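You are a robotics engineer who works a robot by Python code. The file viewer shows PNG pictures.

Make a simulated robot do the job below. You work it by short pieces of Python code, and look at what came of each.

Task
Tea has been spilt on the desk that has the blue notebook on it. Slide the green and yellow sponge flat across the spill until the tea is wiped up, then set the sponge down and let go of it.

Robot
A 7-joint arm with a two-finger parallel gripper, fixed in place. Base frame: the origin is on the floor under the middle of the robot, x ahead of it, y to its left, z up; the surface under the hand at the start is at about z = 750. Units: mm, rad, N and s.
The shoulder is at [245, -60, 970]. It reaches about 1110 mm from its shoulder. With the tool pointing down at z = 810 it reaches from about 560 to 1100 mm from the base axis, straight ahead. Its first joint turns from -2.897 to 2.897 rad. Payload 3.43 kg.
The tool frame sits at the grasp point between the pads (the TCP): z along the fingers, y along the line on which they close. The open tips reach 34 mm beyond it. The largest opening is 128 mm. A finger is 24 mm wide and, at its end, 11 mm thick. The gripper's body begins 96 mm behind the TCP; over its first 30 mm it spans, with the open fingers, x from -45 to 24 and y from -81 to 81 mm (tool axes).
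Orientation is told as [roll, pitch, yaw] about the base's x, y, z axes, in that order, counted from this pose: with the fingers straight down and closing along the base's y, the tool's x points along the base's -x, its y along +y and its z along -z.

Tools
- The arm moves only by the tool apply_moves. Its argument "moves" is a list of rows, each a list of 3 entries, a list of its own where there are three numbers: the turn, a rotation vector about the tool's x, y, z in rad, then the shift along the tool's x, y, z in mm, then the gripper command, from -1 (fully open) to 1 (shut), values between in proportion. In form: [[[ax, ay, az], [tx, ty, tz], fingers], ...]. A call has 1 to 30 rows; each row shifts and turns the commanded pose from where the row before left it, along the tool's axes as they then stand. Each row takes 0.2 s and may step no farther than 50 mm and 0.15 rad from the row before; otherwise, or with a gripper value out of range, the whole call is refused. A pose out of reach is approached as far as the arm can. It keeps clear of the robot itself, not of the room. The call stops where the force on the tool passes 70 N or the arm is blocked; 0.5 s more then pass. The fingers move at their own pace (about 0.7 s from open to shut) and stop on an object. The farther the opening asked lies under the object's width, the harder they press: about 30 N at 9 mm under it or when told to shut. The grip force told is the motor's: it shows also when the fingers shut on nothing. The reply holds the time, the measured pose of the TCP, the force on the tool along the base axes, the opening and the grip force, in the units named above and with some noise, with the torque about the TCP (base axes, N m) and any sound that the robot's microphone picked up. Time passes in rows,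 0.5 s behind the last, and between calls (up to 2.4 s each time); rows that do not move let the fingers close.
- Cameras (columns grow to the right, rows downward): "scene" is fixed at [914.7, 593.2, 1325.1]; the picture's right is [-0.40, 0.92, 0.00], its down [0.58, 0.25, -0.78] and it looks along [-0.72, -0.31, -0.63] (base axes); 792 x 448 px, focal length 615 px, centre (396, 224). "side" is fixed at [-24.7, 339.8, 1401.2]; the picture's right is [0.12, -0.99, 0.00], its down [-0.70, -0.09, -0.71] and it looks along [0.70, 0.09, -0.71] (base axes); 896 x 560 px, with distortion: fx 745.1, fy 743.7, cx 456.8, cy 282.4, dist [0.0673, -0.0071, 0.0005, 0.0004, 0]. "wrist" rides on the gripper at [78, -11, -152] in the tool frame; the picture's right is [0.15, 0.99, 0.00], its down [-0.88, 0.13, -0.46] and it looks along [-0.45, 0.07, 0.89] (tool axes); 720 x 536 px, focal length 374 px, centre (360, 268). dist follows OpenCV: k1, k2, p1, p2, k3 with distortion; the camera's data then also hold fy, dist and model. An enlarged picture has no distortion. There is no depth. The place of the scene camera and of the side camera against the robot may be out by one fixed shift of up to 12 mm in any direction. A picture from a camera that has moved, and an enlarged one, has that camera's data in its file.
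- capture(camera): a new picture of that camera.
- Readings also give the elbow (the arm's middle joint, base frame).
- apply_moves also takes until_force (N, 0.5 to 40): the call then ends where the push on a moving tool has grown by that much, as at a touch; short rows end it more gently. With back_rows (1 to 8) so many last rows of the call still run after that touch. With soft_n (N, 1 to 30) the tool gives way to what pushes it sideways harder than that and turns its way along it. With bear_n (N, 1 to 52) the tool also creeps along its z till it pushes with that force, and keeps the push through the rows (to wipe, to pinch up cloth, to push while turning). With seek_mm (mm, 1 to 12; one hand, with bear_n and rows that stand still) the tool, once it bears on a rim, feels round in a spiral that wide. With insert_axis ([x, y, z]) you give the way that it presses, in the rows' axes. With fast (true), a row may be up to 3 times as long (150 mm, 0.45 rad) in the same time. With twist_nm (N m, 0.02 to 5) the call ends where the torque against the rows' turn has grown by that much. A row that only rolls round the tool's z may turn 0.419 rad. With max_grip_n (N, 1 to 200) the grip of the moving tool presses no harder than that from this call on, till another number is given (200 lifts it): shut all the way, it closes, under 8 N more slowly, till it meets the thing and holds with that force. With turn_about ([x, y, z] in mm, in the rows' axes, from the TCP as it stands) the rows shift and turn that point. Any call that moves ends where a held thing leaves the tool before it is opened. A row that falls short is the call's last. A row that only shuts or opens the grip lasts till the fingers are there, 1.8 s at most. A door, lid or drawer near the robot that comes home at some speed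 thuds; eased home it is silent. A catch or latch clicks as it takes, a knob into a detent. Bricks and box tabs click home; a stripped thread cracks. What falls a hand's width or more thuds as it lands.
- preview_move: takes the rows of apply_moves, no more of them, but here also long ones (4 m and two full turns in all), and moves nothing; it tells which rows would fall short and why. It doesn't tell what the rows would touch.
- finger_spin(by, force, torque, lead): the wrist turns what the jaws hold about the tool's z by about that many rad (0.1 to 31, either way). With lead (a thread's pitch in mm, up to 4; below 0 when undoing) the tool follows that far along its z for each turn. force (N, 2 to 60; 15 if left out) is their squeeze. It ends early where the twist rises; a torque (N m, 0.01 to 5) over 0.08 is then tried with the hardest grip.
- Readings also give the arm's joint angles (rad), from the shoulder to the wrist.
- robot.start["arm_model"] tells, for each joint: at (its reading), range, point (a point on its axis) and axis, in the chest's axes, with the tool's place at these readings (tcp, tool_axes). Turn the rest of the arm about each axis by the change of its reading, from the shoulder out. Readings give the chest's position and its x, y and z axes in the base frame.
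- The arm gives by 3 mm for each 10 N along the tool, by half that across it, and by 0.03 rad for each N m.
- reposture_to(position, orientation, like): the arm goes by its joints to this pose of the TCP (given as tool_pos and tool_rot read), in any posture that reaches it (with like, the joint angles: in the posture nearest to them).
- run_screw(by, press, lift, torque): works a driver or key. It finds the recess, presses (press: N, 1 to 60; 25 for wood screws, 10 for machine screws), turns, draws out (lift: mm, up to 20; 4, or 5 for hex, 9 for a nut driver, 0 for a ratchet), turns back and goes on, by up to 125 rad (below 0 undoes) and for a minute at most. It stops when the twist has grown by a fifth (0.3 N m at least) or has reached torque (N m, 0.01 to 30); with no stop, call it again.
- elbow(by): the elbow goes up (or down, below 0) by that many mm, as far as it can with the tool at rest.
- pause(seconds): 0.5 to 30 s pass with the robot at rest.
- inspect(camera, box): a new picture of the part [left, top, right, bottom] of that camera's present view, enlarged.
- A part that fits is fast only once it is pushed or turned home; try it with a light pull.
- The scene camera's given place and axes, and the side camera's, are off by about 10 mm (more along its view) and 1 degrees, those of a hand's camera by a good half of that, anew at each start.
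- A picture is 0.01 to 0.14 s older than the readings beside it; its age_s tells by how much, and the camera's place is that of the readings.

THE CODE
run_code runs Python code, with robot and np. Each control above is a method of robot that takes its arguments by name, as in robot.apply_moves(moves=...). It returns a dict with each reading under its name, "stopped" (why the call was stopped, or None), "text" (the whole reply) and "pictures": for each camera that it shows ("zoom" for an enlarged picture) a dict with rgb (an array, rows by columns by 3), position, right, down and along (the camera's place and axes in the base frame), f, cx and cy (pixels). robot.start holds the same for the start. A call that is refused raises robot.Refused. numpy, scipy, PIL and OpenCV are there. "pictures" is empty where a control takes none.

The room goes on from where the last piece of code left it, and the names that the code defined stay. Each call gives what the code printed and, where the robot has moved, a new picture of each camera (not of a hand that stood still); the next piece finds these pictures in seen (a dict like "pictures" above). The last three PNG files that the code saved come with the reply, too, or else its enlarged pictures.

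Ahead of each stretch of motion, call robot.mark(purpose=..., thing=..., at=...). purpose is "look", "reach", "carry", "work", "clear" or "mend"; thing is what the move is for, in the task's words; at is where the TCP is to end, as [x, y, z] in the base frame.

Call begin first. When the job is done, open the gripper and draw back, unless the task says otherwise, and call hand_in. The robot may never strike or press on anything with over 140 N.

Request:
begin()

```text
The code runs in /workdir/runs/start0.
time: 0.0
tool_pos: [517.8, 199.3, 971.8]
tool_rot: [-0.001, -0.001, 0.003]
contact_force: [-0.2, -0.4, -0.6]
wrist_torque: [0.02, 0.0, 0.01]
width: 128.3
grasp_force: 0.1
joint angles: [-0.789, -0.07, 0.007, 2.251, 0.017, 0.949, 0.782]
elbow: [251.3, -51.6, 1427.8]
chest position: [257.6, -0.3, 966.0]
chest axes: [[0.9999, 0.0004, -0.0137], [-0.0004, 1.0, 0.0], [0.0137, 0.0, 0.9999]]
at 0 s; pictures: scene, wrist, side
```

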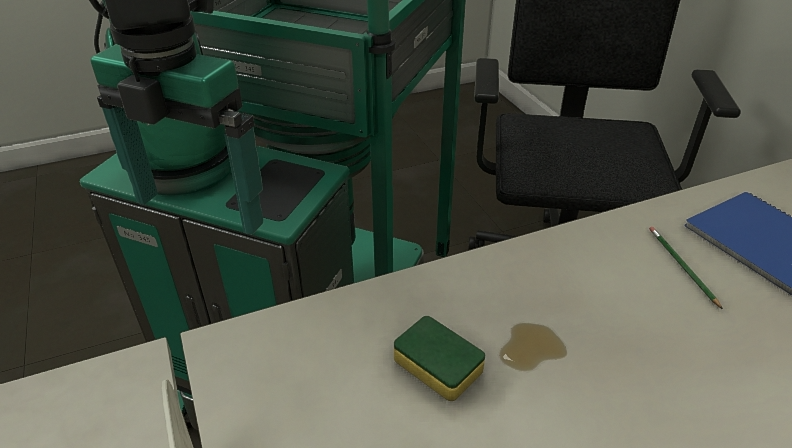

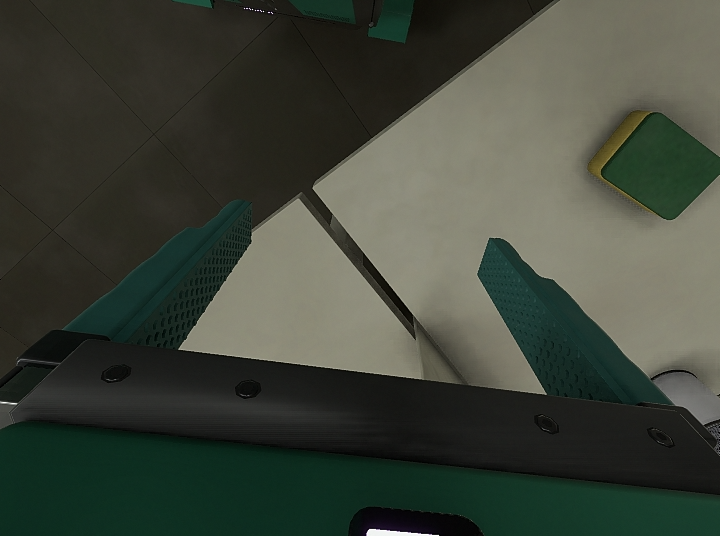

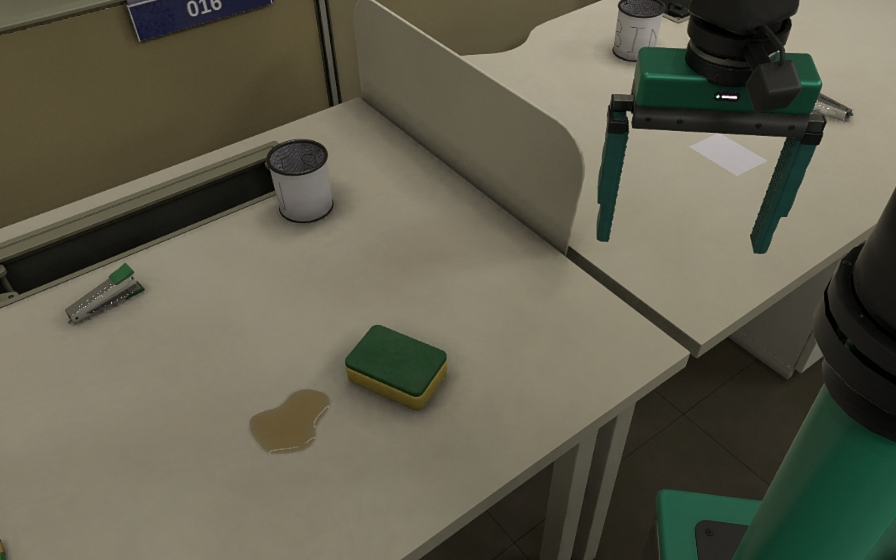

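```python
import numpy as np
from PIL import Image
print(robot.start.keys())
for k,v in robot.start['pictures'].items():
    print(k,{a:(b if a!='rgb' else b.shape) for a,b in v.items()})
print(robot.start['arm_model'])
z1=robot.inspect(camera='scene',box=[380,290,590,420])
z2=robot.inspect(camera='side',box=[230,310,470,470])
z3=robot.inspect(camera='wrist',box=[560,90,720,240])
Z={}
for n,z in (('scene',z1),('side',z2),('wrist',z3)):
    p=z['pictures']['zoom']; Z[n]=p
    print(n,{a:(b if a!='rgb' else b.shape) for a,b in p.items()})
    Image.fromarray(p['rgb']).save(f'z_{n}.png')
```

```text
dict_keys(['stopped', 'text', 'time', 'tool_pos', 'tool_rot', 'contact_force', 'wrist_torque', 'width', 'grasp_force', 'joint angles', 'elbow', 'chest position', 'chest axes', 'pictures', 'arm_model'])
scene {'position': array([ 914.7,  593.2, 1325.1]), 'right': array([-0.3956,  0.9184,  0.    ]), 'down': array([ 0.5763,  0.2483, -0.7786]), 'along': array([-0.7151, -0.3081, -0.6275]), 'f': 615.4, 'cx': 396.0, 'cy': 224.0, 'age_s': 0.035, 'rgb': (448, 792, 3)}
wrist {'position': array([ 439.4,  188.2, 1123.1]), 'right': array([-1.464e-01,  9.892e-01, -5.000e-04]), 'down': array([0.8797, 0.1304, 0.4572]), 'along': array([ 0.4524,  0.0664, -0.8894]), 'f': 373.6, 'cx': 360.0, 'cy': 268.0, 'age_s': 0.05, 'rgb': (536, 720, 3)}
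side {'position': array([ -24.7,  339.8, 1401.2]), 'right': array([ 0.1227, -0.9924,  0.    ]), 'down': array([-0.7001, -0.0866, -0.7088]), 'along': array([ 0.7034,  0.087 , -0.7054]), 'f': 745.1, 'cx': 456.8, 'cy': 282.4, 'fy': 743.7, 'dist': array([ 0.0673, -0.0071,  0.0005,  0.0004,  0.    ]), 'model': 'radial', 'age_s': 0.076, 'rgb': (560, 896, 3)}
{'at': [-0.78837, -0.06964, 0.00768, 2.25182, 0.01693, 0.94981, 0.78173], 'range': [[-2.86234, 2.86234], [-1.46608, 2.05949], [-2.56563, 2.56563], [0.03491, 2.56563], [-1.46608, 1.46608], [-2.00713, 2.00713], [-3.00197, 3.00197]], 'point': [[-11.2, -60.0, -146.5], [-13.3, -60.0, 3.5], [-21.9, -66.8, 139.8], [-13.0, -53.0, 461.1], [187.8, 150.0, 315.2], [238.9, 199.4, 266.4], [240.9, 199.4, 196.4]], 'axis': [[0.0137, 0.0, -0.9999], [-0.7092, 0.7049, -0.0097], [-0.0627, -0.0493, 0.9968], [-0.7146, 0.6995, -0.0103], [-0.39, -0.4105, -0.8243], [-0.7047, 0.7093, -0.0198], [0.0277, -0.0005, -0.9996]], 'slides': [False, False, False, False, False, False, False], 'tcp': [245.9, 199.3, 15.5], 'tool_axes': [[-0.9996, -0.0006, -0.0277], [-0.0006, 1.0, -0.0005], [0.0277, -0.0005, -0.9996]]}
scene {'position': array([ 914.7,  593.2, 1325.1]), 'right': array([-0.3956,  0.9184,  0.    ]), 'down': array([ 0.5763,  0.2483, -0.7786]), 'along': array([-0.7151, -0.3081, -0.6275]), 'f': 2120.9, 'cx': 89.3, 'cy': -227.4, 'age_s': 0.035, 'rgb': (448, 792, 3)}
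side {'position': array([ -24.7,  339.8, 1401.2]), 'right': array([ 0.1227, -0.9924,  0.    ]), 'down': array([-0.7001, -0.0866, -0.7088]), 'along': array([ 0.7034,  0.087 , -0.7054]), 'f': 2629.1, 'cx': 822.4, 'cy': -97.1, 'age_s': 0.076, 'rgb': (563, 896, 3)}
wrist {'position': array([ 439.4,  188.2, 1123.1]), 'right': array([-1.464e-01,  9.892e-01, -5.000e-04]), 'down': array([0.8797, 0.1304, 0.4572]), 'along': array([ 0.4524,  0.0664, -0.8894]), 'f': 1334.8, 'cx': -566.4, 'cy': 636.1, 'age_s': 0.05, 'rgb': (536, 720, 3)}
at 0 s; pictures: z_scene.png, z_side.png, z_wrist.png
```

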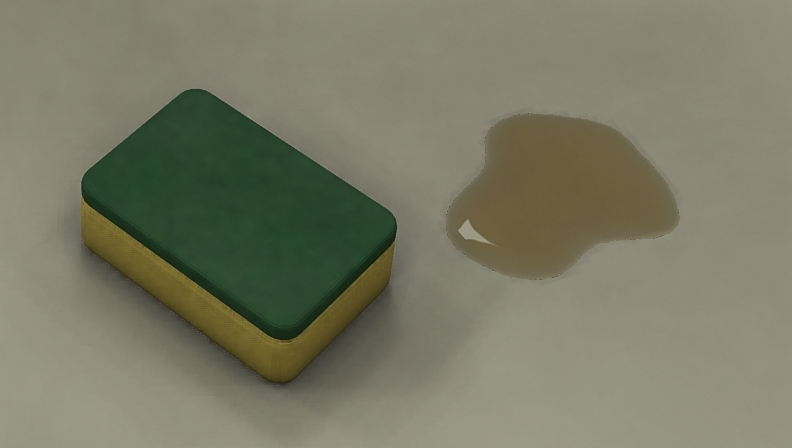

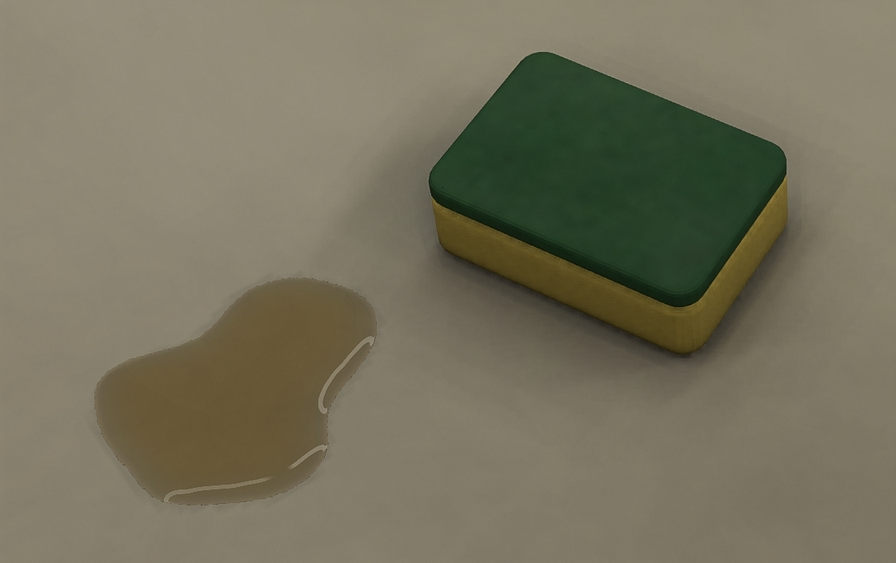

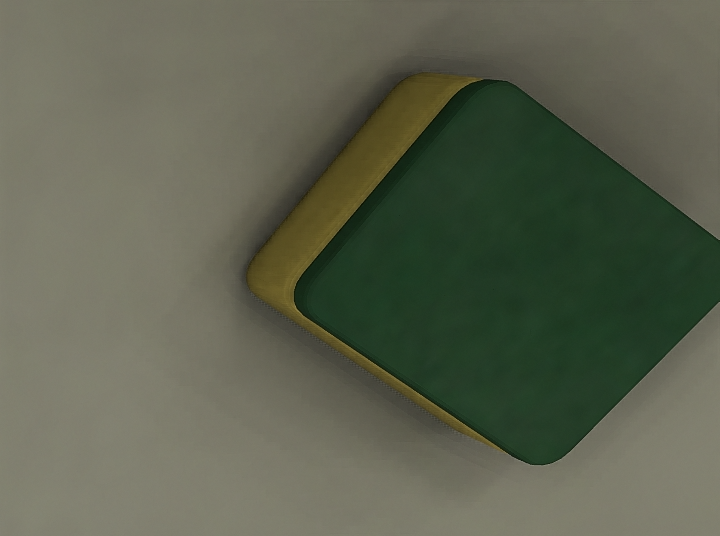

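```python
import cv2
def ray(p,u,v):
    if 'dist' in p and p['dist'] is not None:
        K=np.array([[p['f'],0,p['cx']],[0,p.get('fy',p['f']),p['cy']],[0,0,1]])
        x,y=cv2.undistortPoints(np.array([[[u,v]]],float),K,np.array(p['dist']))[0,0]
    else:
        x=(u-p['cx'])/p['f'];y=(v-p['cy'])/p['f']
    d=p['along']+x*p['right']+y*p['down']
    return np.array(p['position'],float),d/np.linalg.norm(d)
def onz(p,u,v,z):
    o,d=ray(p,u,v);return o+d*(z-o[2])/d[2]
def tri(rs):
    A=np.zeros((3,3));b=np.zeros(3)
    for o,d in rs:
        M=np.eye(3)-np.outer(d,d);A+=M;b+=M@o
    X=np.linalg.solve(A,b)
    return X,[round(float(np.linalg.norm(np.cross(X-o,d))),1) for o,d in rs]
def proj(p,X):
    d=np.array(X,float)-p['position'];z=d@p['along']
    x=d@p['right']/z;y=d@p['down']/z
    if 'dist' in p:
        k=p['dist'];r=x*x+y*y;s=1+k[0]*r+k[1]*r*r;x*=s;y*=s
    return np.array([p['cx']+p['f']*x,p['cy']+p.get('fy',p['f'])*y])
np.set_printoptions(precision=1,suppress=True)
sc=[(195,82),(75,186),(287,334),(404,223)]
sd=[(692,301),(794,151),(535,45),(423,187)]
wr=[(492,68),(290,301),(541,477),(755,268)]
for n,pts in (('scene',sc),('side',sd),('wrist',wr)):
    P=np.array([onz(Z[n],*q,780) for q in pts]);print(n,P,P.mean(0),[round(np.linalg.norm(P[i]-P[(i+1)%4]),1) for i in range(4)])
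for i in range(4):
    print(tri([ray(Z['scene'],*sc[i]),ray(Z['side'],*sd[i]),ray(Z['wrist'],*wr[i])]),tri([ray(Z['scene'],*sc[i]),ray(Z['side'],*sd[i])]))
def spill(p,z=750):
    im=p['rgb'].astype(float)
    m=((im[...,0]-im[...,2])/(im.sum(2)+1)>0.13).astype(np.uint8)
    return m
OUT={}
for n,seed in (('scene',(560,190)),('side',(230,400))):
    m=spill(Z[n]);m=cv2.morphologyEx(m,cv2.MORPH_CLOSE,np.ones((9,9)))
    k,l=cv2.connectedComponents(m);mm=(l==l[seed[1],seed[0]]).astype(np.uint8)
    c=max(cv2.findContours(mm,cv2.RETR_EXTERNAL,cv2.CHAIN_APPROX_NONE)[0],key=len)[:,0]
    P=np.array([onz(Z[n],*q,750) for q in c[::25]]);OUT[n]=P
    print(n,P.min(0),P.max(0),P.mean(0))
print(OUT['side'])
```

```text
scene [[436.  426.9 780. ]
 [494.9 407.2 780. ]
 [522.7 490.7 780. ]
 [466.8 511.3 780. ]] [480.1 459.  780. ] [np.float64(62.1), np.float64(88.0), np.float64(59.6), np.float64(89.9)]
side [[427.3 433.9 780. ]
 [486.9 411.8 780. ]
 [520.  499.2 780. ]
 [459.2 521.2 780. ]] [473.3 466.5 780. ] [np.float64(63.6), np.float64(93.4), np.float64(64.7), np.float64(93.0)]
wrist [[427.3 439.8 780. ]
 [486.4 416.5 780. ]
 [521.5 504.9 780. ]
 [461.3 529.2 780. ]] [474.2 472.6 780. ] [np.float64(63.5), np.float64(95.1), np.float64(65.0), np.float64(95.6)]
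(array([430. , 432.5, 780.4]), [7.9, 2.9, 6.2]) (array([431.6, 430.1, 776.1]), [4.6, 4.6])
(array([489.2, 411.3, 779.3]), [6.5, 1.5, 5.6]) (array([491.3, 409.2, 776.1]), [3.3, 3.3])
(array([520.9, 496.4, 783.1]), [6.4, 3.6, 4.2]) (array([521.3, 494.9, 779.8]), [4.4, 4.4])
(array([462.1, 518.4, 782.2]), [8.8, 4.6, 6.3]) (array([462.6, 516.4, 777.1]), [5.8, 5.8])
scene [374.5 522.7 750. ] [445.4 588.5 750. ] [409.3 550.7 750. ]
side [362.6 534.  750. ] [441.2 606.7 750. ] [400.9 565.5 750. ]
[[440.7 565.  750. ]
 [436.9 570.8 750. ]
 [430.6 575.3 750. ]
 [422.8 578.7 750. ]
 [416.3 583.  750. ]
 [411.9 589.1 750. ]
 [408.9 595.8 750. ]
 [405.1 602.4 750. ]
 [399.6 606.7 750. ]
 [391.2 605.5 750. ]
 [383.2 601.7 750. ]
 [377.3 595.9 750. ]
 [371.4 588.9 750. ]
 [366.1 582.5 750. ]
 [362.6 575.5 750. ]
 [362.8 568.2 750. ]
 [364.7 561.4 750. ]
 [364.8 554.7 750. ]
 [367.3 550.7 750. ]
 [370.5 544.5 750. ]
 [376.1 539.5 750. ]
 [382.8 538.  750. ]
 [390.2 539.7 750. ]
 [398.1 540.6 750. ]
 [405.4 538.9 750. ]
 [413.  535.9 750. ]
 [420.9 534.  750. ]
 [429.  534.4 750. ]
 [435.9 539.  750. ]
 [439.9 546.9 750. ]
 [441.  552.8 750. ]
 [441.2 560.7 750. ]]
at 0 s; pictures: none, as the robot has not moved
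```

```python
from scipy.spatial.transform import Rotation as Rot
S=robot.start['pictures']
print('divider foot',onz(S['side'],568,250,750),onz(S['side'],362,98,750),'desk corner',onz(S['side'],690,355,750),onz(S['scene'],181,333,750),onz(S['wrist'],313,186,750))
print(tri([ray(S['side'],690,355),ray(S['scene'],181,333),ray(S['wrist'],313,186)]))
print('desk edge',onz(S['side'],405,559,750),onz(S['scene'],790,160,750),onz(S['scene'],500,242,750))
print('pencil',onz(S['scene'],652,229,753),onz(S['scene'],720,307,753),'cup',onz(S['side'],305,205,750))
for z in (850,880,900,930): print(z,onz(S['side'],575,140,z),onz(S['side'],362,0,z))
R0=np.diag([-1.,1,-1])
def Rof(rpy): return Rot.from_euler('xyz',rpy).as_matrix()@R0
def rows_to(p0,Ra,way):
    # way: list of (pos,R,grip), one per row
    rows=[];p=np.array(p0,float);R=Ra
    for q,Rq,g in way:
        t=R.T@(np.array(q,float)-p);a=Rot.from_matrix(R.T@Rq).as_rotvec()
        rows.append([a.tolist(),t.tolist(),float(g)]);p=np.array(q,float);R=Rq
    return rows
def gcmd(w): return 1-2*w/128.
def ease(n): 
    s=np.arange(1,n+1)/n; return 0.5*s+0.5*(3*s**2-2*s**3)
p0=np.array(robot.start['tool_pos']);r0=np.array(robot.start['tool_rot'])
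yaw=np.radians(69.0)
pe=np.array([474,468,865.]);pc=np.array([480,420,975.])
way=[]
for s in ease(11):
    way.append(((1-s)**2*p0+2*s*(1-s)*pc+s*s*pe,Rof(r0*(1-s)+np.array([0,0,yaw])*s),gcmd(128-28*s)))
rows=rows_to(p0,Rof(r0),way)
print([(round(np.linalg.norm(r[0]),3),round(np.linalg.norm(r[1]),1)) for r in rows])
print(robot.preview_move(moves=rows))
```

```text
divider foot [701.4 284.7 750. ] [1031.8  627.1  750. ] desk corner [542.1 146.6 750. ] [557.9 153.7 750. ] [544.1 155.5 750. ]
(array([549.5, 148.3, 740.4]), [4.4, 3.2, 6.8])
desk edge [269.8 423.  750. ] [-167.4  860.6  750. ] [238.  464.4 750. ]
pencil [124.9 661.8 753. ] [254.2 756.4 753. ] cup [749.4 646.5 750. ]
850 [803.1 288.3 850. ] [1170.1  647.1  850. ]
880 [758.  291.1 880. ] [1105.   630.4  880. ]
900 [728. 293. 900.] [1061.7  619.2  900. ]
930 [682.9 295.8 930. ] [996.7 602.5 930. ]
[(np.float64(0.069), np.float64(25.0)), (np.float64(0.093), np.float64(32.1)), (np.float64(0.112), np.float64(35.9)), (np.float64(0.125), np.float64(37.0)), (np.float64(0.134), np.float64(35.8)), (np.float64(0.136), np.float64(33.2)), (np.float64(0.134), np.float64(29.8)), (np.float64(0.125), np.float64(26.1)), (np.float64(0.112), np.float64(22.4)), (np.float64(0.093), np.float64(18.4)), (np.float64(0.069), np.float64(13.6))]
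{'stopped': None, 'text': 'every row is in reach', 'every row is in reach': '', 'pictures': {}}
at 0 s; pictures: scene, wrist, side
```

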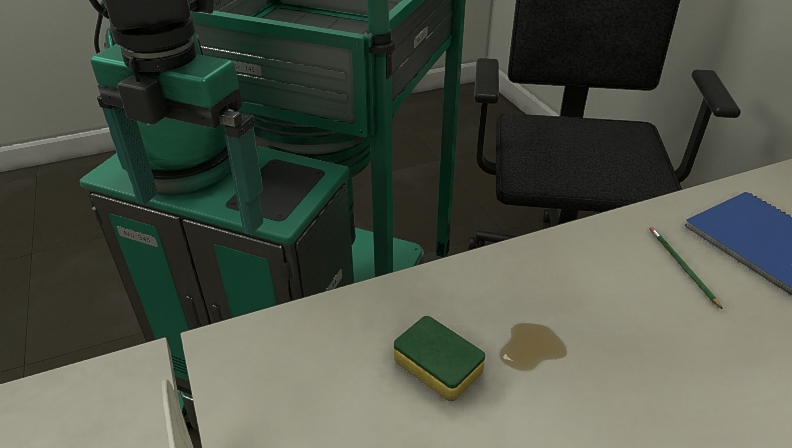

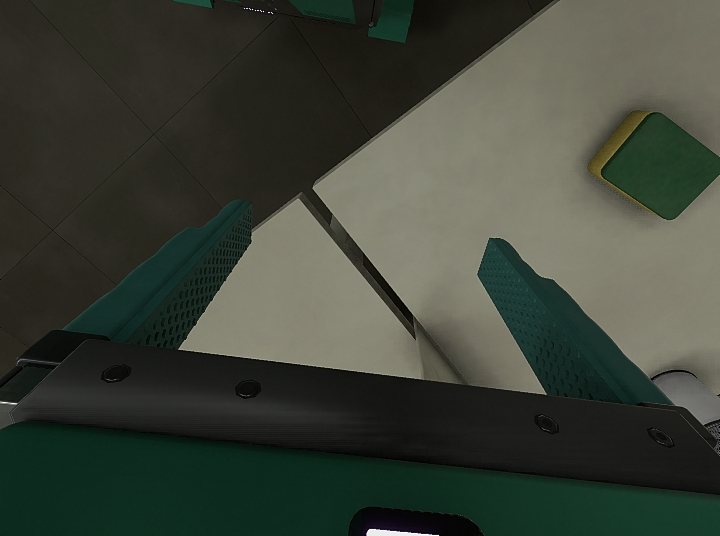

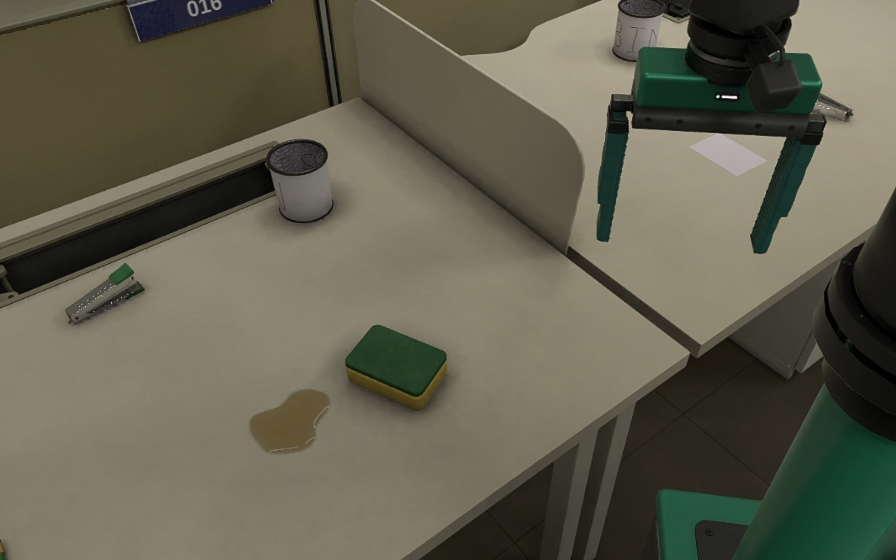

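```python
robot.mark(purpose='reach',thing='green and yellow sponge',at=pe.tolist())
r=robot.apply_moves(moves=rows)
print(r['text'])
```

```text
time: 3.4
tool_pos: [472.2, 468.4, 865.0]
tool_rot: [0.0, -0.006, 1.202]
contact_force: [-0.2, 0.4, -0.2]
wrist_torque: [0.02, 0.03, 0.01]
width: 99.9
grasp_force: 0.1
joint angles: [-1.103, 0.463, 0.133, 1.838, 0.108, 0.833, -0.063]
elbow: [347.7, 157.4, 1358.9]
joints allow a turn about the tool's z of: [3.316, -3.142]
chest position: [257.6, -0.3, 966.0]
chest axes: [[0.9999, 0.0003, -0.0137], [-0.0003, 1.0, 0.0], [0.0137, 0.0001, 0.9999]]
at 3 s; pictures: scene, wrist, side
```

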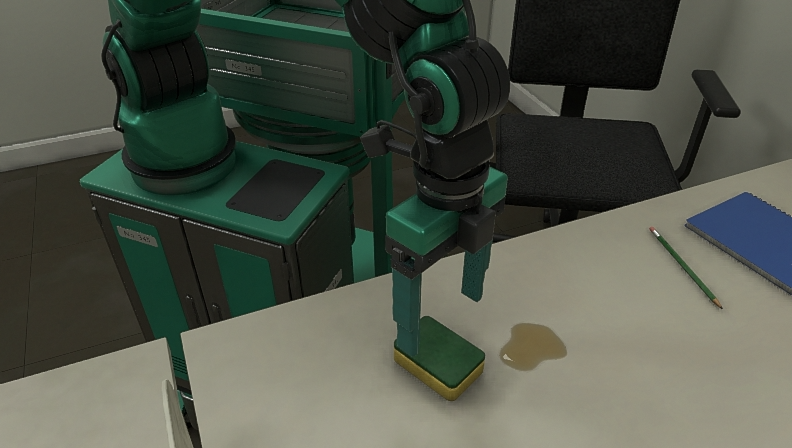

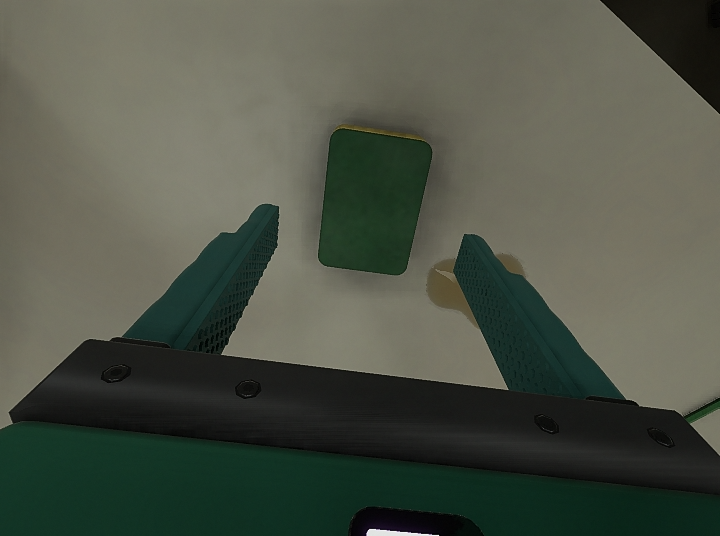

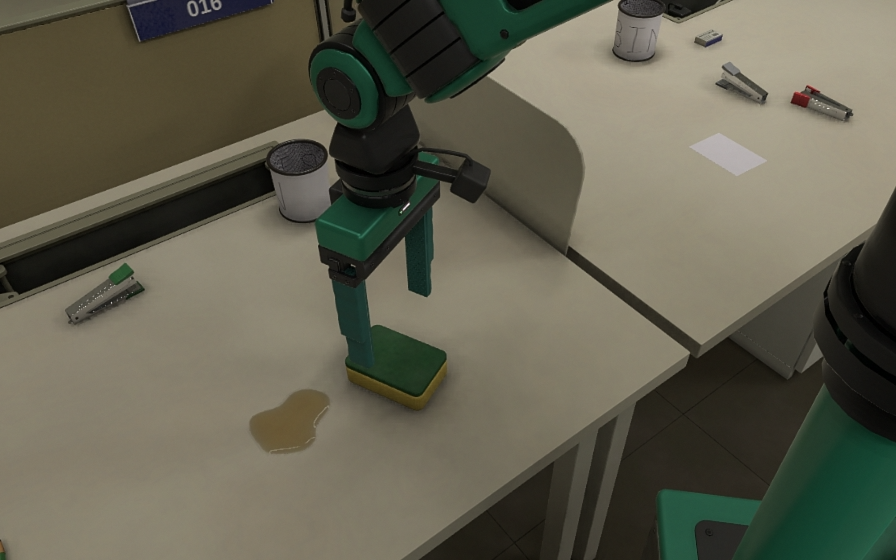

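```python
W1=seen
Z2={}
for n,b in (('wrist',[270,110,540,311]),('side',[300,250,500,420]),('scene',[360,260,580,410])):
    Z2[n]=robot.inspect(camera=n,box=b)['pictures']['zoom']
    Image.fromarray(Z2[n]['rgb']).save(f'z_{n}.png')
```

```text
at 3 s; pictures: z_wrist.png, z_side.png, z_scene.png
```

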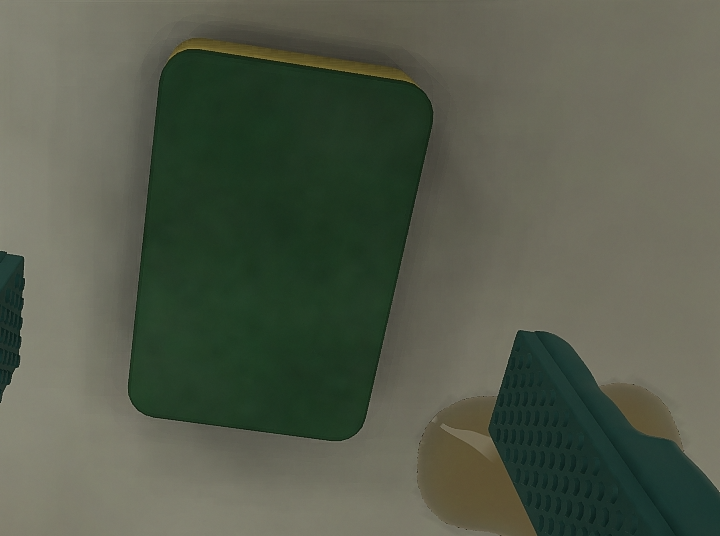

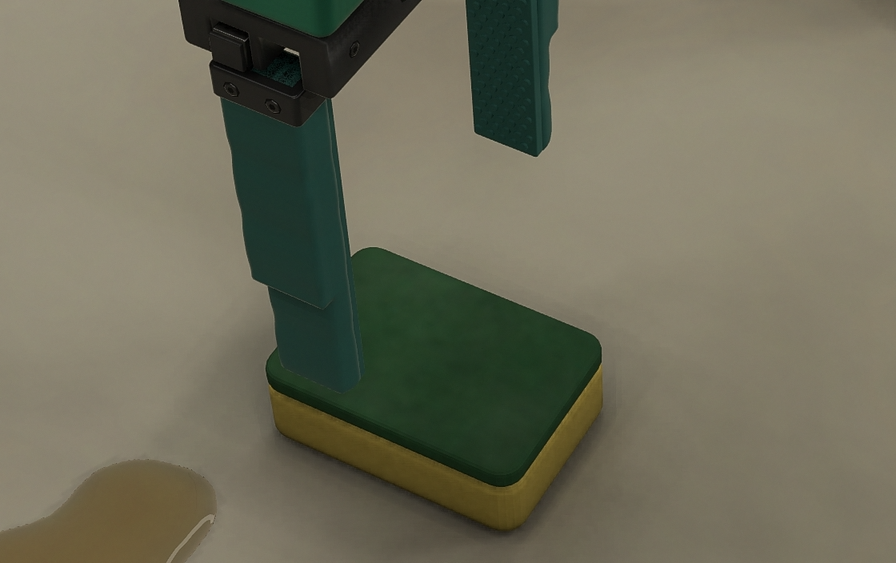

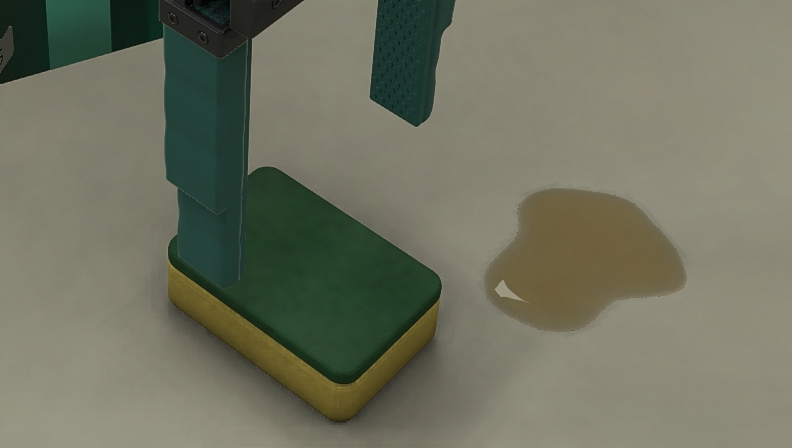

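```python
P=np.array(r['tool_pos']);R=Rof(r['tool_rot'])
T=lambda v:P+R@np.array(v,float)
obs={'side':[((-12,-50,34),(475,133)),((12,-50,34),(537,156))],'scene':[((12,50,34),(370,98)),((-12,50,34),(417,126))],'wrist':[((12,50,34),(519,331)),((-12,50,34),(489,430))]}
OFF={}
for n,l in obs.items():
    e=[]
    for v,uv in l:
        o,d=ray(Z2[n],*uv);X=T(v);err=(X-o)-d*((X-o)@d);e.append(err);print(n,proj(Z2[n],X),uv,err)
    OFF[n]=np.mean(e,0)
def cor(p,n):
    q=dict(p);q['position']=p['position']+OFF[n];return q
w2=[(435,87),(162,44),(126,414),(360,443)]
C=[]
for i in range(4):
    a=tri([ray(cor(Z['scene'],'scene'),*sc[i]),ray(cor(Z['side'],'side'),*sd[i])])
    b=tri([ray(cor(Z['scene'],'scene'),*sc[i]),ray(cor(Z['side'],'side'),*sd[i]),ray(Z2['wrist'],*w2[i])])
    c=tri([ray(Z['wrist'],*wr[i]),ray(Z2['wrist'],*w2[i])])
    print(a,b,c,onz(Z2['wrist'],*w2[i],780));C.append(b[0])
C=np.array(C);print(C.mean(0),[np.linalg.norm(C[i]-C[(i+1)%4]) for i in range(4)])
u=(C[2]+C[3]-C[0]-C[1]);print(np.degrees(np.arctan2(u[1],u[0])))
# heights from silhouettes
for n,top,bot in (('side',(684,292),(686,353)),('scene',(285,324),(280,383))):
    X=onz(cor(Z[n],n),*top,C[:,2].mean())
    o,d=ray(cor(Z[n],n),*bot);t=((X-o)[:2]@d[:2])/(d[:2]@d[:2]);print(n,X,o+t*d)
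for z in (745,750,755):
  for n,seed in (('scene',(560,190)),('side',(230,400))):
    m=spill(Z[n]);m=cv2.morphologyEx(m,cv2.MORPH_CLOSE,np.ones((9,9)))
    k,l=cv2.connectedComponents(m);mm=(l==l[seed[1],seed[0]]).astype(np.uint8)
    c=max(cv2.findContours(mm,cv2.RETR_EXTERNAL,cv2.CHAIN_APPROX_NONE)[0],key=len)[:,0]
    Q=np.array([onz(cor(Z[n],n),*q,z) for q in c[::10]])
    if z==750: OUT[n]=Q
    print(z,n,Q.min(0),Q.max(0))
print([onz(Z2['wrist'],*q,750) for q in ((417,470),(470,398),(460,527),(630,383))])
```

```text
side [468.9 138.1] (475, 133) [-1.5  1.8 -1.1]
side [533.3 163.7] (537, 156) [-1.9  0.9 -1.7]
scene [403.8  79.6] (370, 98) [-8.7 10.2  5.8]
scene [454.1 111.2] (417, 126) [-7.9 11.5  5.1]
wrist [502.5 317.1] (519, 331) [ 2.5 -2.8 -1.8]
wrist [472.  423.4] (489, 430) [ 3.1 -1.5 -1.4]
(array([423.8, 435.6, 780.7]), [0.7, 0.7]) (array([422.8, 436.4, 781.5]), [1.1, 1.7, 2.3]) (array([424.7, 436.9, 785.3]), [2.9, 2.9]) [421.1 438.6 780. ]
(array([483. , 414.6, 780.4]), [1.8, 1.8]) (array([481.4, 415. , 780.4]), [1.5, 2.7, 2.3]) (array([482.8, 415.7, 781.1]), [3.5, 3.5]) [479.4 416.1 780. ]
(array([513.5, 500.2, 783.8]), [1.1, 1.1]) (array([512.6, 500.7, 784. ]), [0.9, 1.8, 1.6]) (array([517.1, 504.4, 779.4]), [4.5, 4.5]) [512.3 503.7 780. ]
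(array([455.2, 521.7, 781.5]), [0.1, 0.1]) (array([454.3, 522.4, 782.5]), [1.6, 0.9, 2.3]) (array([456.9, 518.4, 791.9]), [3.8, 3.8]) [453. 526. 780.]
[467.8 468.6 782.1] [np.float64(62.46162125799377), np.float64(91.23384573392633), np.float64(62.17131796895519), np.float64(91.55494949026976)]
69.94195335533225
side [425.9 437.5 782.1] [425.8 438.  752.1]
scene [508.7 499.1 782.1] [508.7 499.3 751.4]
745 scene [356.1 532.3 745. ] [428.7 599.3 745. ]
745 side [363.  535.5 745. ] [442.6 609.5 745. ]
750 scene [360.8 532.9 750. ] [432.8 599.4 750. ]
750 side [360.1 534.  750. ] [439.  607.5 750. ]
755 scene [365.5 533.5 755. ] [436.8 599.4 755. ]
755 side [357.1 532.5 755. ] [435.5 605.4 755. ]
[array([437., 556., 750.]), array([418.2, 534.9, 750. ]), array([426.6, 579.9, 750. ]), array([371.6, 540.3, 750. ])]
at 3 s; pictures: none, as the robot has not moved
```

```python
yaw=np.radians(70.0);Rg=Rof([0,0,yaw])
pg=np.array([468,469.3,795.])
p0=np.array(r['tool_pos']);r0=np.array(r['tool_rot'])
way=[]
for s in ease(6):
    k=min(1,s*2)
    q=p0+(pg-p0)*np.array([k,k,s])
    way.append((q,Rof(r0*(1-k)+np.array([0,0,yaw])*k),gcmd(100-12*s)))
G=gcmd(51)
way+= [(pg,Rg,G)]
robot.mark(purpose='reach',thing='green and yellow sponge',at=pg.tolist())
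r=robot.apply_moves(moves=rows_to(p0,Rof(r0),way))
print(r['text'])
```

```text
time: 5.7
tool_pos: [470.2, 466.8, 796.3]
tool_rot: [0.004, 0.008, 1.218]
contact_force: [-0.1, 0.3, 0.7]
wrist_torque: [-0.01, -0.01, -0.02]
width: 52.3
grasp_force: 4.9
joint angles: [-1.114, 0.559, 0.115, 1.881, 0.093, 0.703, -0.066]
elbow: [361.1, 190.1, 1333.6]
joints allow a turn about the tool's z of: [3.316, -3.142]
chest position: [257.6, -0.3, 966.0]
chest axes: [[0.9999, 0.0003, -0.0137], [-0.0003, 1.0, 0.0], [0.0137, 0.0, 0.9999]]
at 6 s; pictures: scene, wrist, side
```

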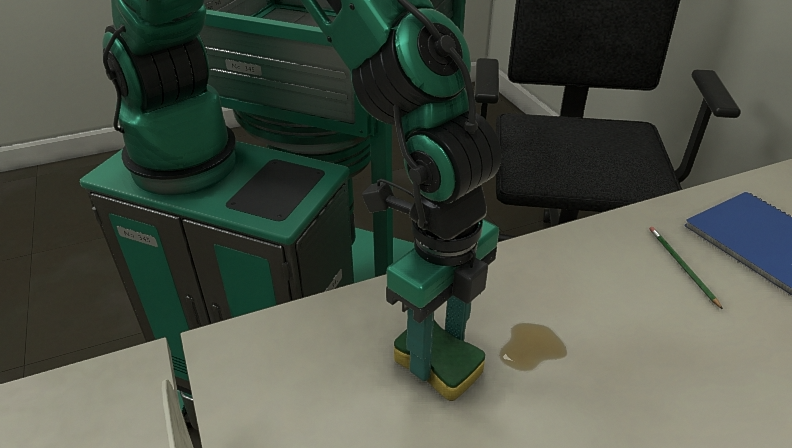

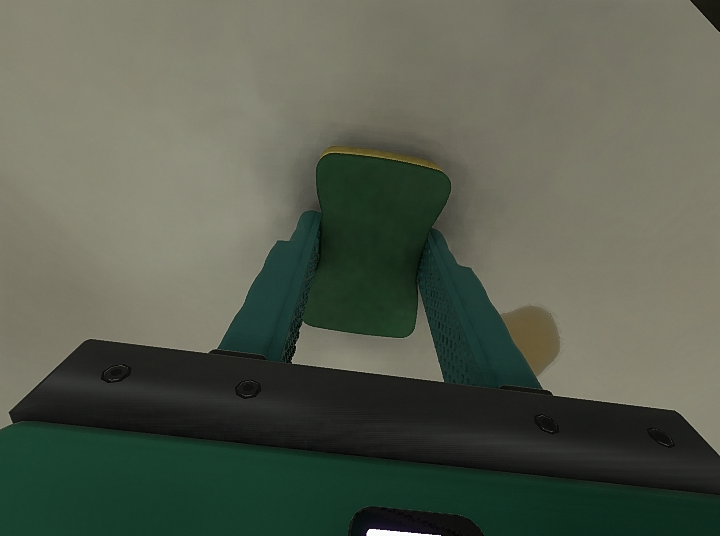

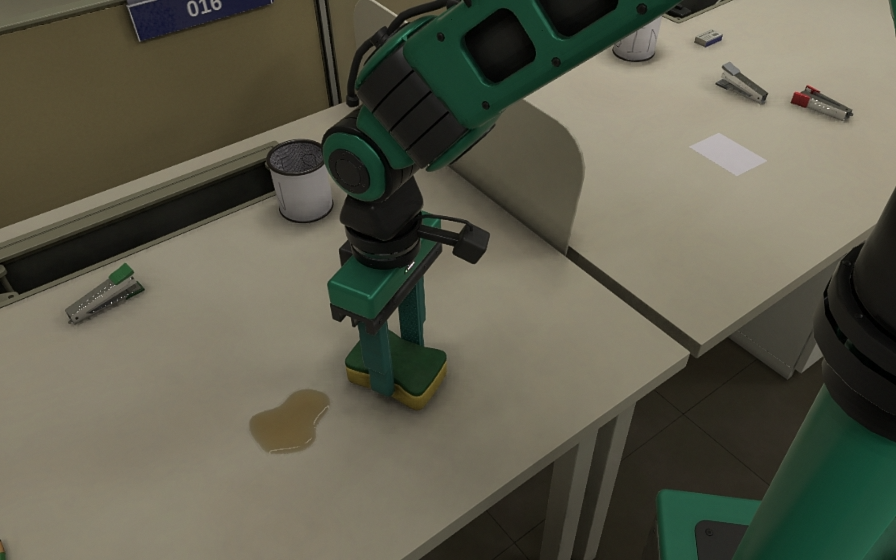

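```python
for n,b in (('side',[310,320,470,420]),('scene',[370,305,540,405])):
    Image.fromarray(robot.inspect(camera=n,box=b)['pictures']['zoom']['rgb']).save(f'z_{n}.png')
ul=np.array([np.cos(yaw),np.sin(yaw),0]);us=np.array([-np.sin(yaw),np.cos(yaw),0])
for n in OUT:
    Q=OUT[n]-np.array([468,469,750]);print(n,'long',(Q@ul).min(),(Q@ul).max(),'short',(Q@us).min(),(Q@us).max())
```

```text
scene long 32.07145681582291 96.65800307925835 short 59.88931610501699 135.90174757750364
side long 34.84656000896724 105.83998961238298 short 54.50255709536266 138.1524613830895
at 6 s; pictures: z_side.png, z_scene.png
```

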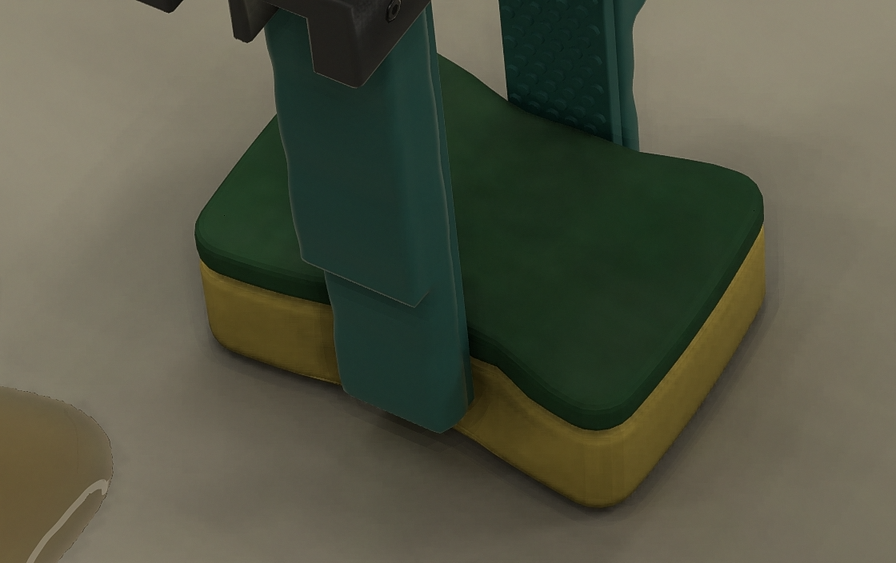

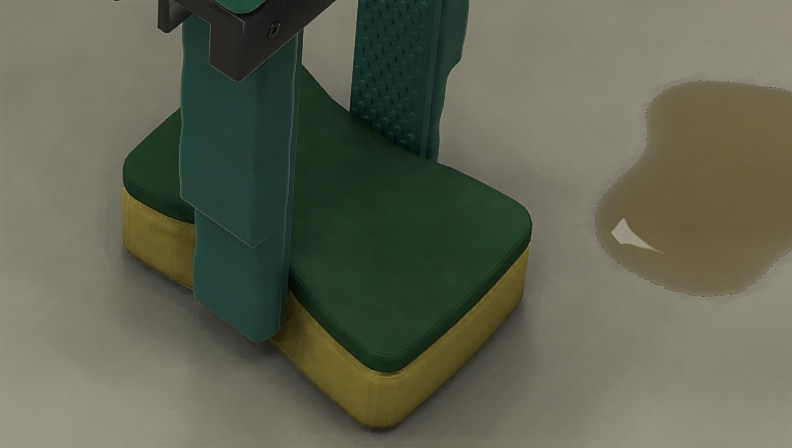

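```python
G=gcmd(43)
p0=np.array(r['tool_pos']);Rc=Rof(r['tool_rot'])
base=np.array([468,469,p0[2]])
LS=lambda l,s:base+l*ul+s*us
a=p0;b=LS(62,-2);c=LS(68,14)
way=[(p0,Rc,G)]
for s in ease(6):
    way.append(((1-s)**2*a+2*s*(1-s)*b+s*s*c,Rc,G))
robot.mark(purpose='carry',thing='green and yellow sponge',at=c.tolist())
r=robot.apply_moves(moves=rows_to(p0,Rc,way),bear_n=4)
print(r['text'])
for n,b in (('side',[230,290,450,470]),('scene',[420,295,620,425])):
    Image.fromarray(robot.inspect(camera=n,box=b)['pictures']['zoom']['rgb']).save(f'z_{n}.png')
```

```text
time: 7.9
tool_pos: [479.6, 537.2, 793.7]
tool_rot: [0.002, 0.008, 1.216]
contact_force: [1.5, -0.6, 2.8]
wrist_torque: [-0.05, -0.07, 0.0]
width: 44.8
grasp_force: 7.2
joint angles: [-1.152, 0.677, 0.119, 1.658, 0.122, 0.81, -0.063]
elbow: [369.2, 230.3, 1299.4]
joints allow a turn about the tool's z of: [3.491, -3.491]
chest position: [257.6, -0.4, 966.0]
chest axes: [[0.9999, 0.0002, -0.0137], [-0.0002, 1.0, 0.0001], [0.0137, -0.0001, 0.9999]]
at 8 s; pictures: scene, wrist, side, z_side.png, z_scene.png
```

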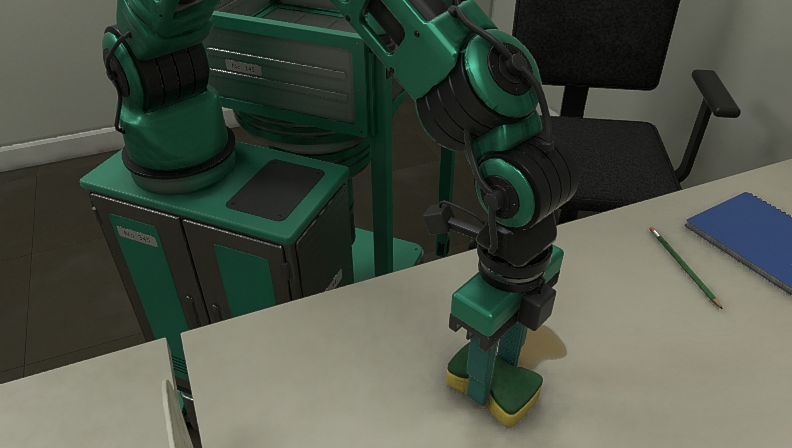

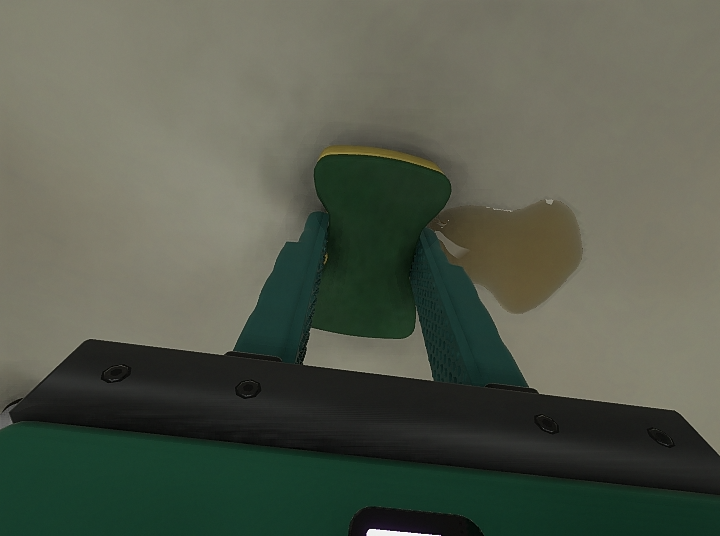

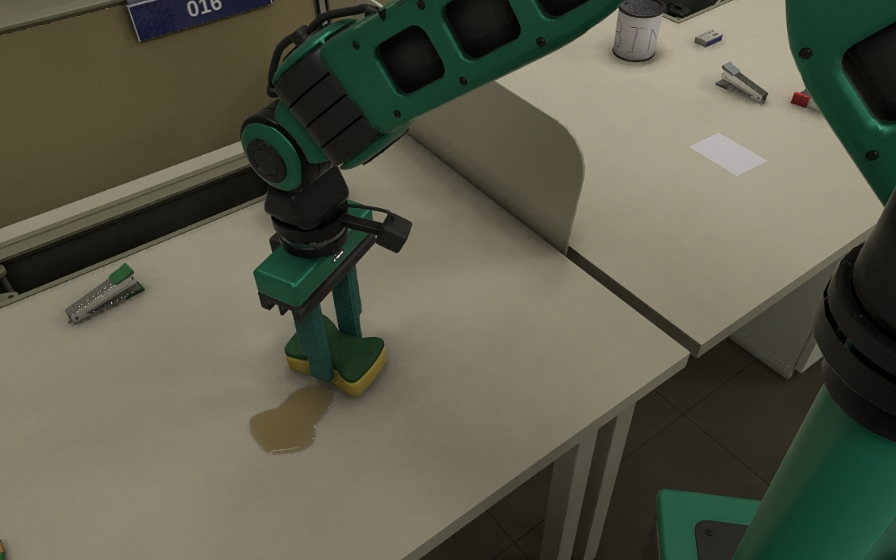

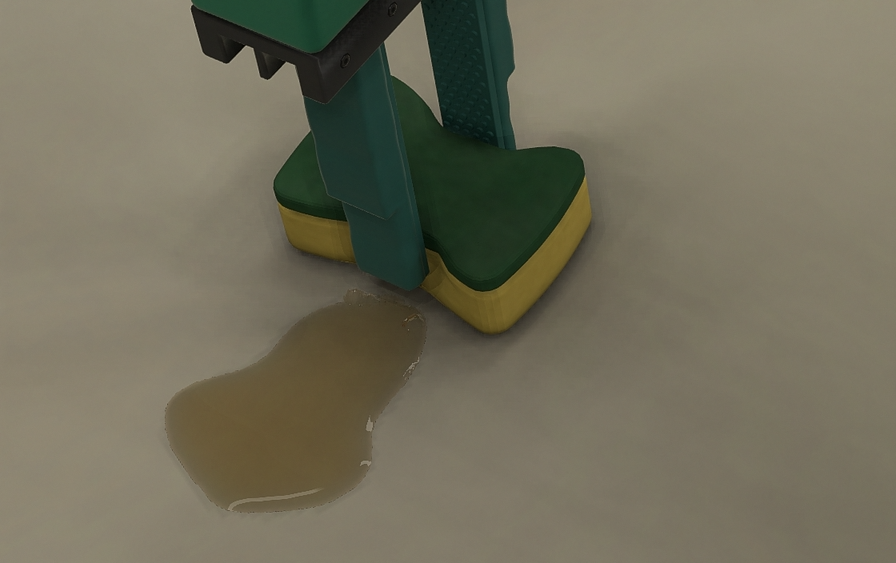

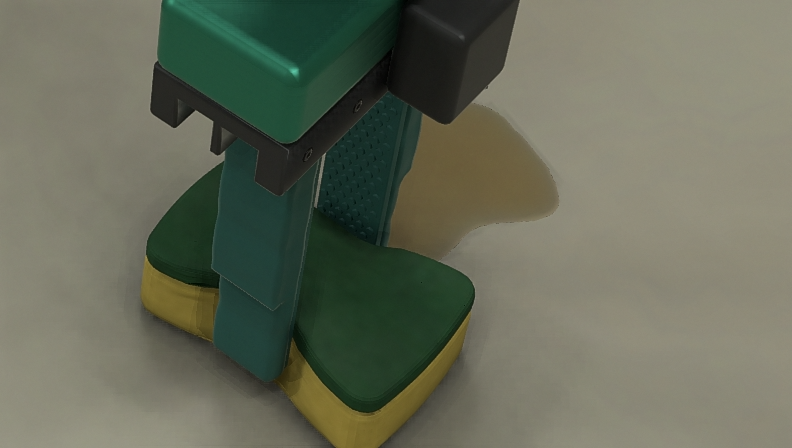

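```python
p0=np.array(r['tool_pos']);Rc=Rof(r['tool_rot'])
base=np.array([468,469,p0[2]])
c=LS(68,180)
way=[(p0+(c-p0)*s,Rc,G) for s in np.arange(1,23)/22]
robot.mark(purpose='work',thing='spilt tea',at=c.tolist())
r=robot.apply_moves(moves=rows_to(p0,Rc,way),bear_n=4)
print(r['text'])
for n,b in (('side',[150,340,390,520]),('scene',[460,270,680,410])):
    Image.fromarray(robot.inspect(camera=n,box=b)['pictures']['zoom']['rgb']).save(f'z_{n}.png')
```

```text
time: 12.7
tool_pos: [320.5, 594.2, 793.3]
tool_rot: [-0.001, 0.003, 1.221]
contact_force: [1.9, -1.3, 3.8]
wrist_torque: [-0.03, -0.07, -0.01]
width: 44.8
grasp_force: 7.0
joint angles: [-1.358, 0.726, 0.222, 1.581, 0.241, 0.836, 0.122]
elbow: [308.5, 267.2, 1286.3]
joints allow a turn about the tool's z of: [3.316, -3.665]
chest position: [257.6, -0.3, 966.0]
chest axes: [[0.9999, 0.0001, -0.0136], [-0.0001, 1.0, 0.0], [0.0136, 0.0, 0.9999]]
at 13 s; pictures: scene, wrist, side, z_side.png, z_scene.png
```

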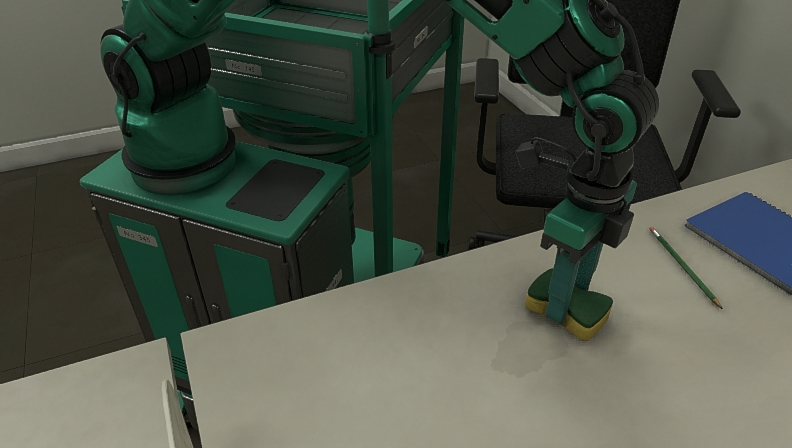

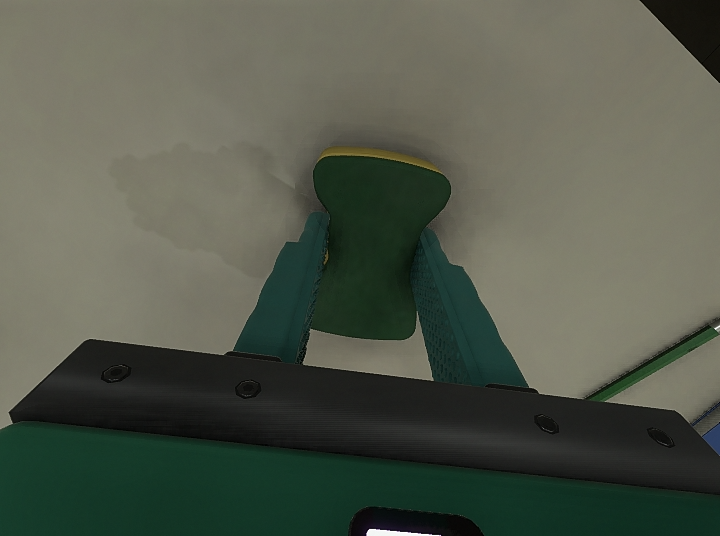

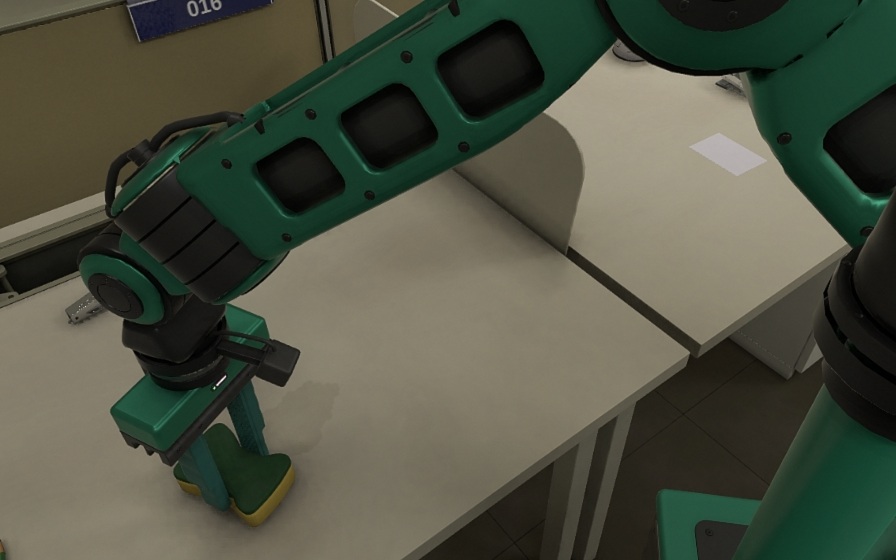

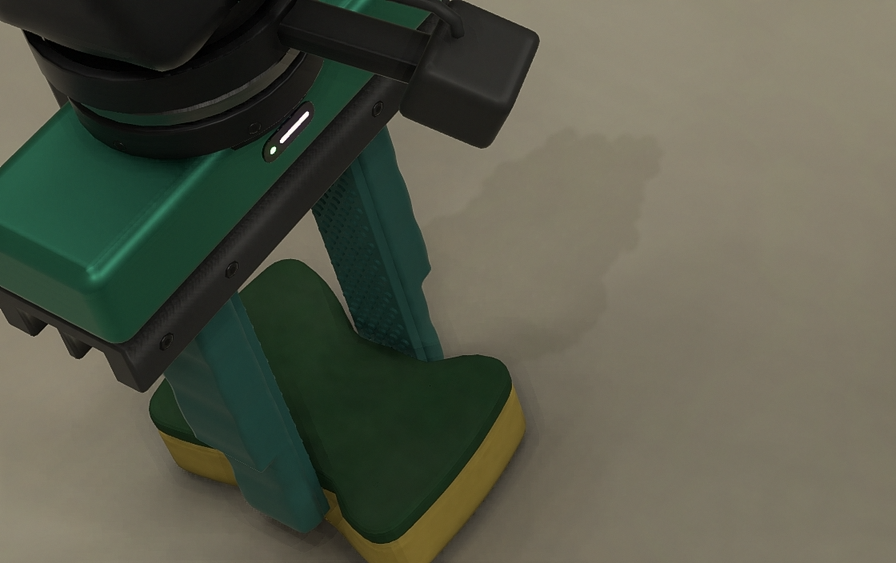

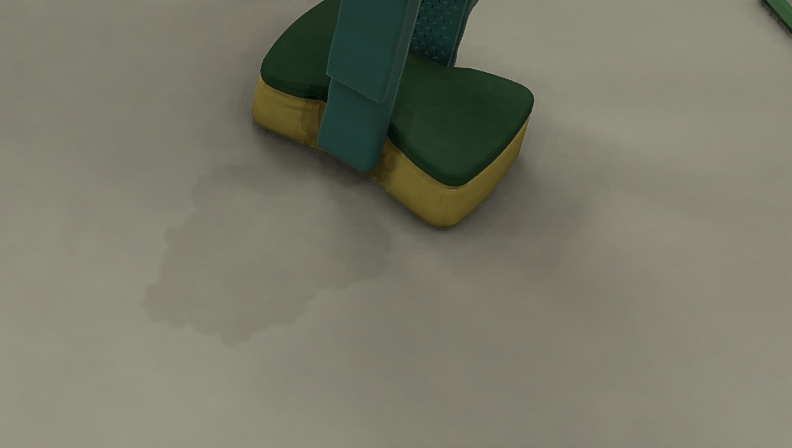

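```python
def topview(p,c=(400,550),half=160,res=2.5,z=752):
    n=int(2*half*res);g=(np.arange(n)-n/2)/res
    # picture right = +short axis, down = +long axis
    X=np.array([c[0],c[1],z])+g[None,:,None]*us+g[:,None,None]*ul
    d=X-p['position'];zz=d@p['along'];x=d@p['right']/zz;y=d@p['down']/zz
    if 'dist' in p:
        k=p['dist'];rr=x*x+y*y;s=1+k[0]*rr+k[1]*rr*rr;x=x*s;y=y*s
    return cv2.remap(p['rgb'],(p['cx']+p['f']*x).astype('f4'),(p['cy']+p.get('fy',p['f'])*y).astype('f4'),cv2.INTER_CUBIC)
def enh(im,lo=80,hi=150): return np.clip((im.astype(float)-lo)*255/(hi-lo),0,255).astype('u1')
cc=LS(68,100)
w=robot.inspect(camera='wrist',box=[80,110,330,296])['pictures']['zoom']
Image.fromarray(enh(w['rgb'],50,135)).save('w.png')
tv=enh(topview(cor(seen['scene'],'scene'),cc[:2])).copy()
for s in (-46,46): cv2.line(tv,(0,int(400+s*2.5)),(800,int(400+s*2.5)),(255,0,0),1)
Image.fromarray(tv).save('tv.png')
for q in ((110,165),(180,143),(245,141),(160,238),(250,275)):
    X=onz(seen['wrist'],*q,752)-np.array([468,469,752]);print(X@ul,X@us)
```

```text
49.17524819087248 48.20665736733605
32.969991542379425 84.16300612278602
27.261688458093005 116.02691239225379
86.40375636391387 69.70185934190565
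102.52227267745937 119.66076240479333
at 13 s; pictures: w.png, tv.png
```

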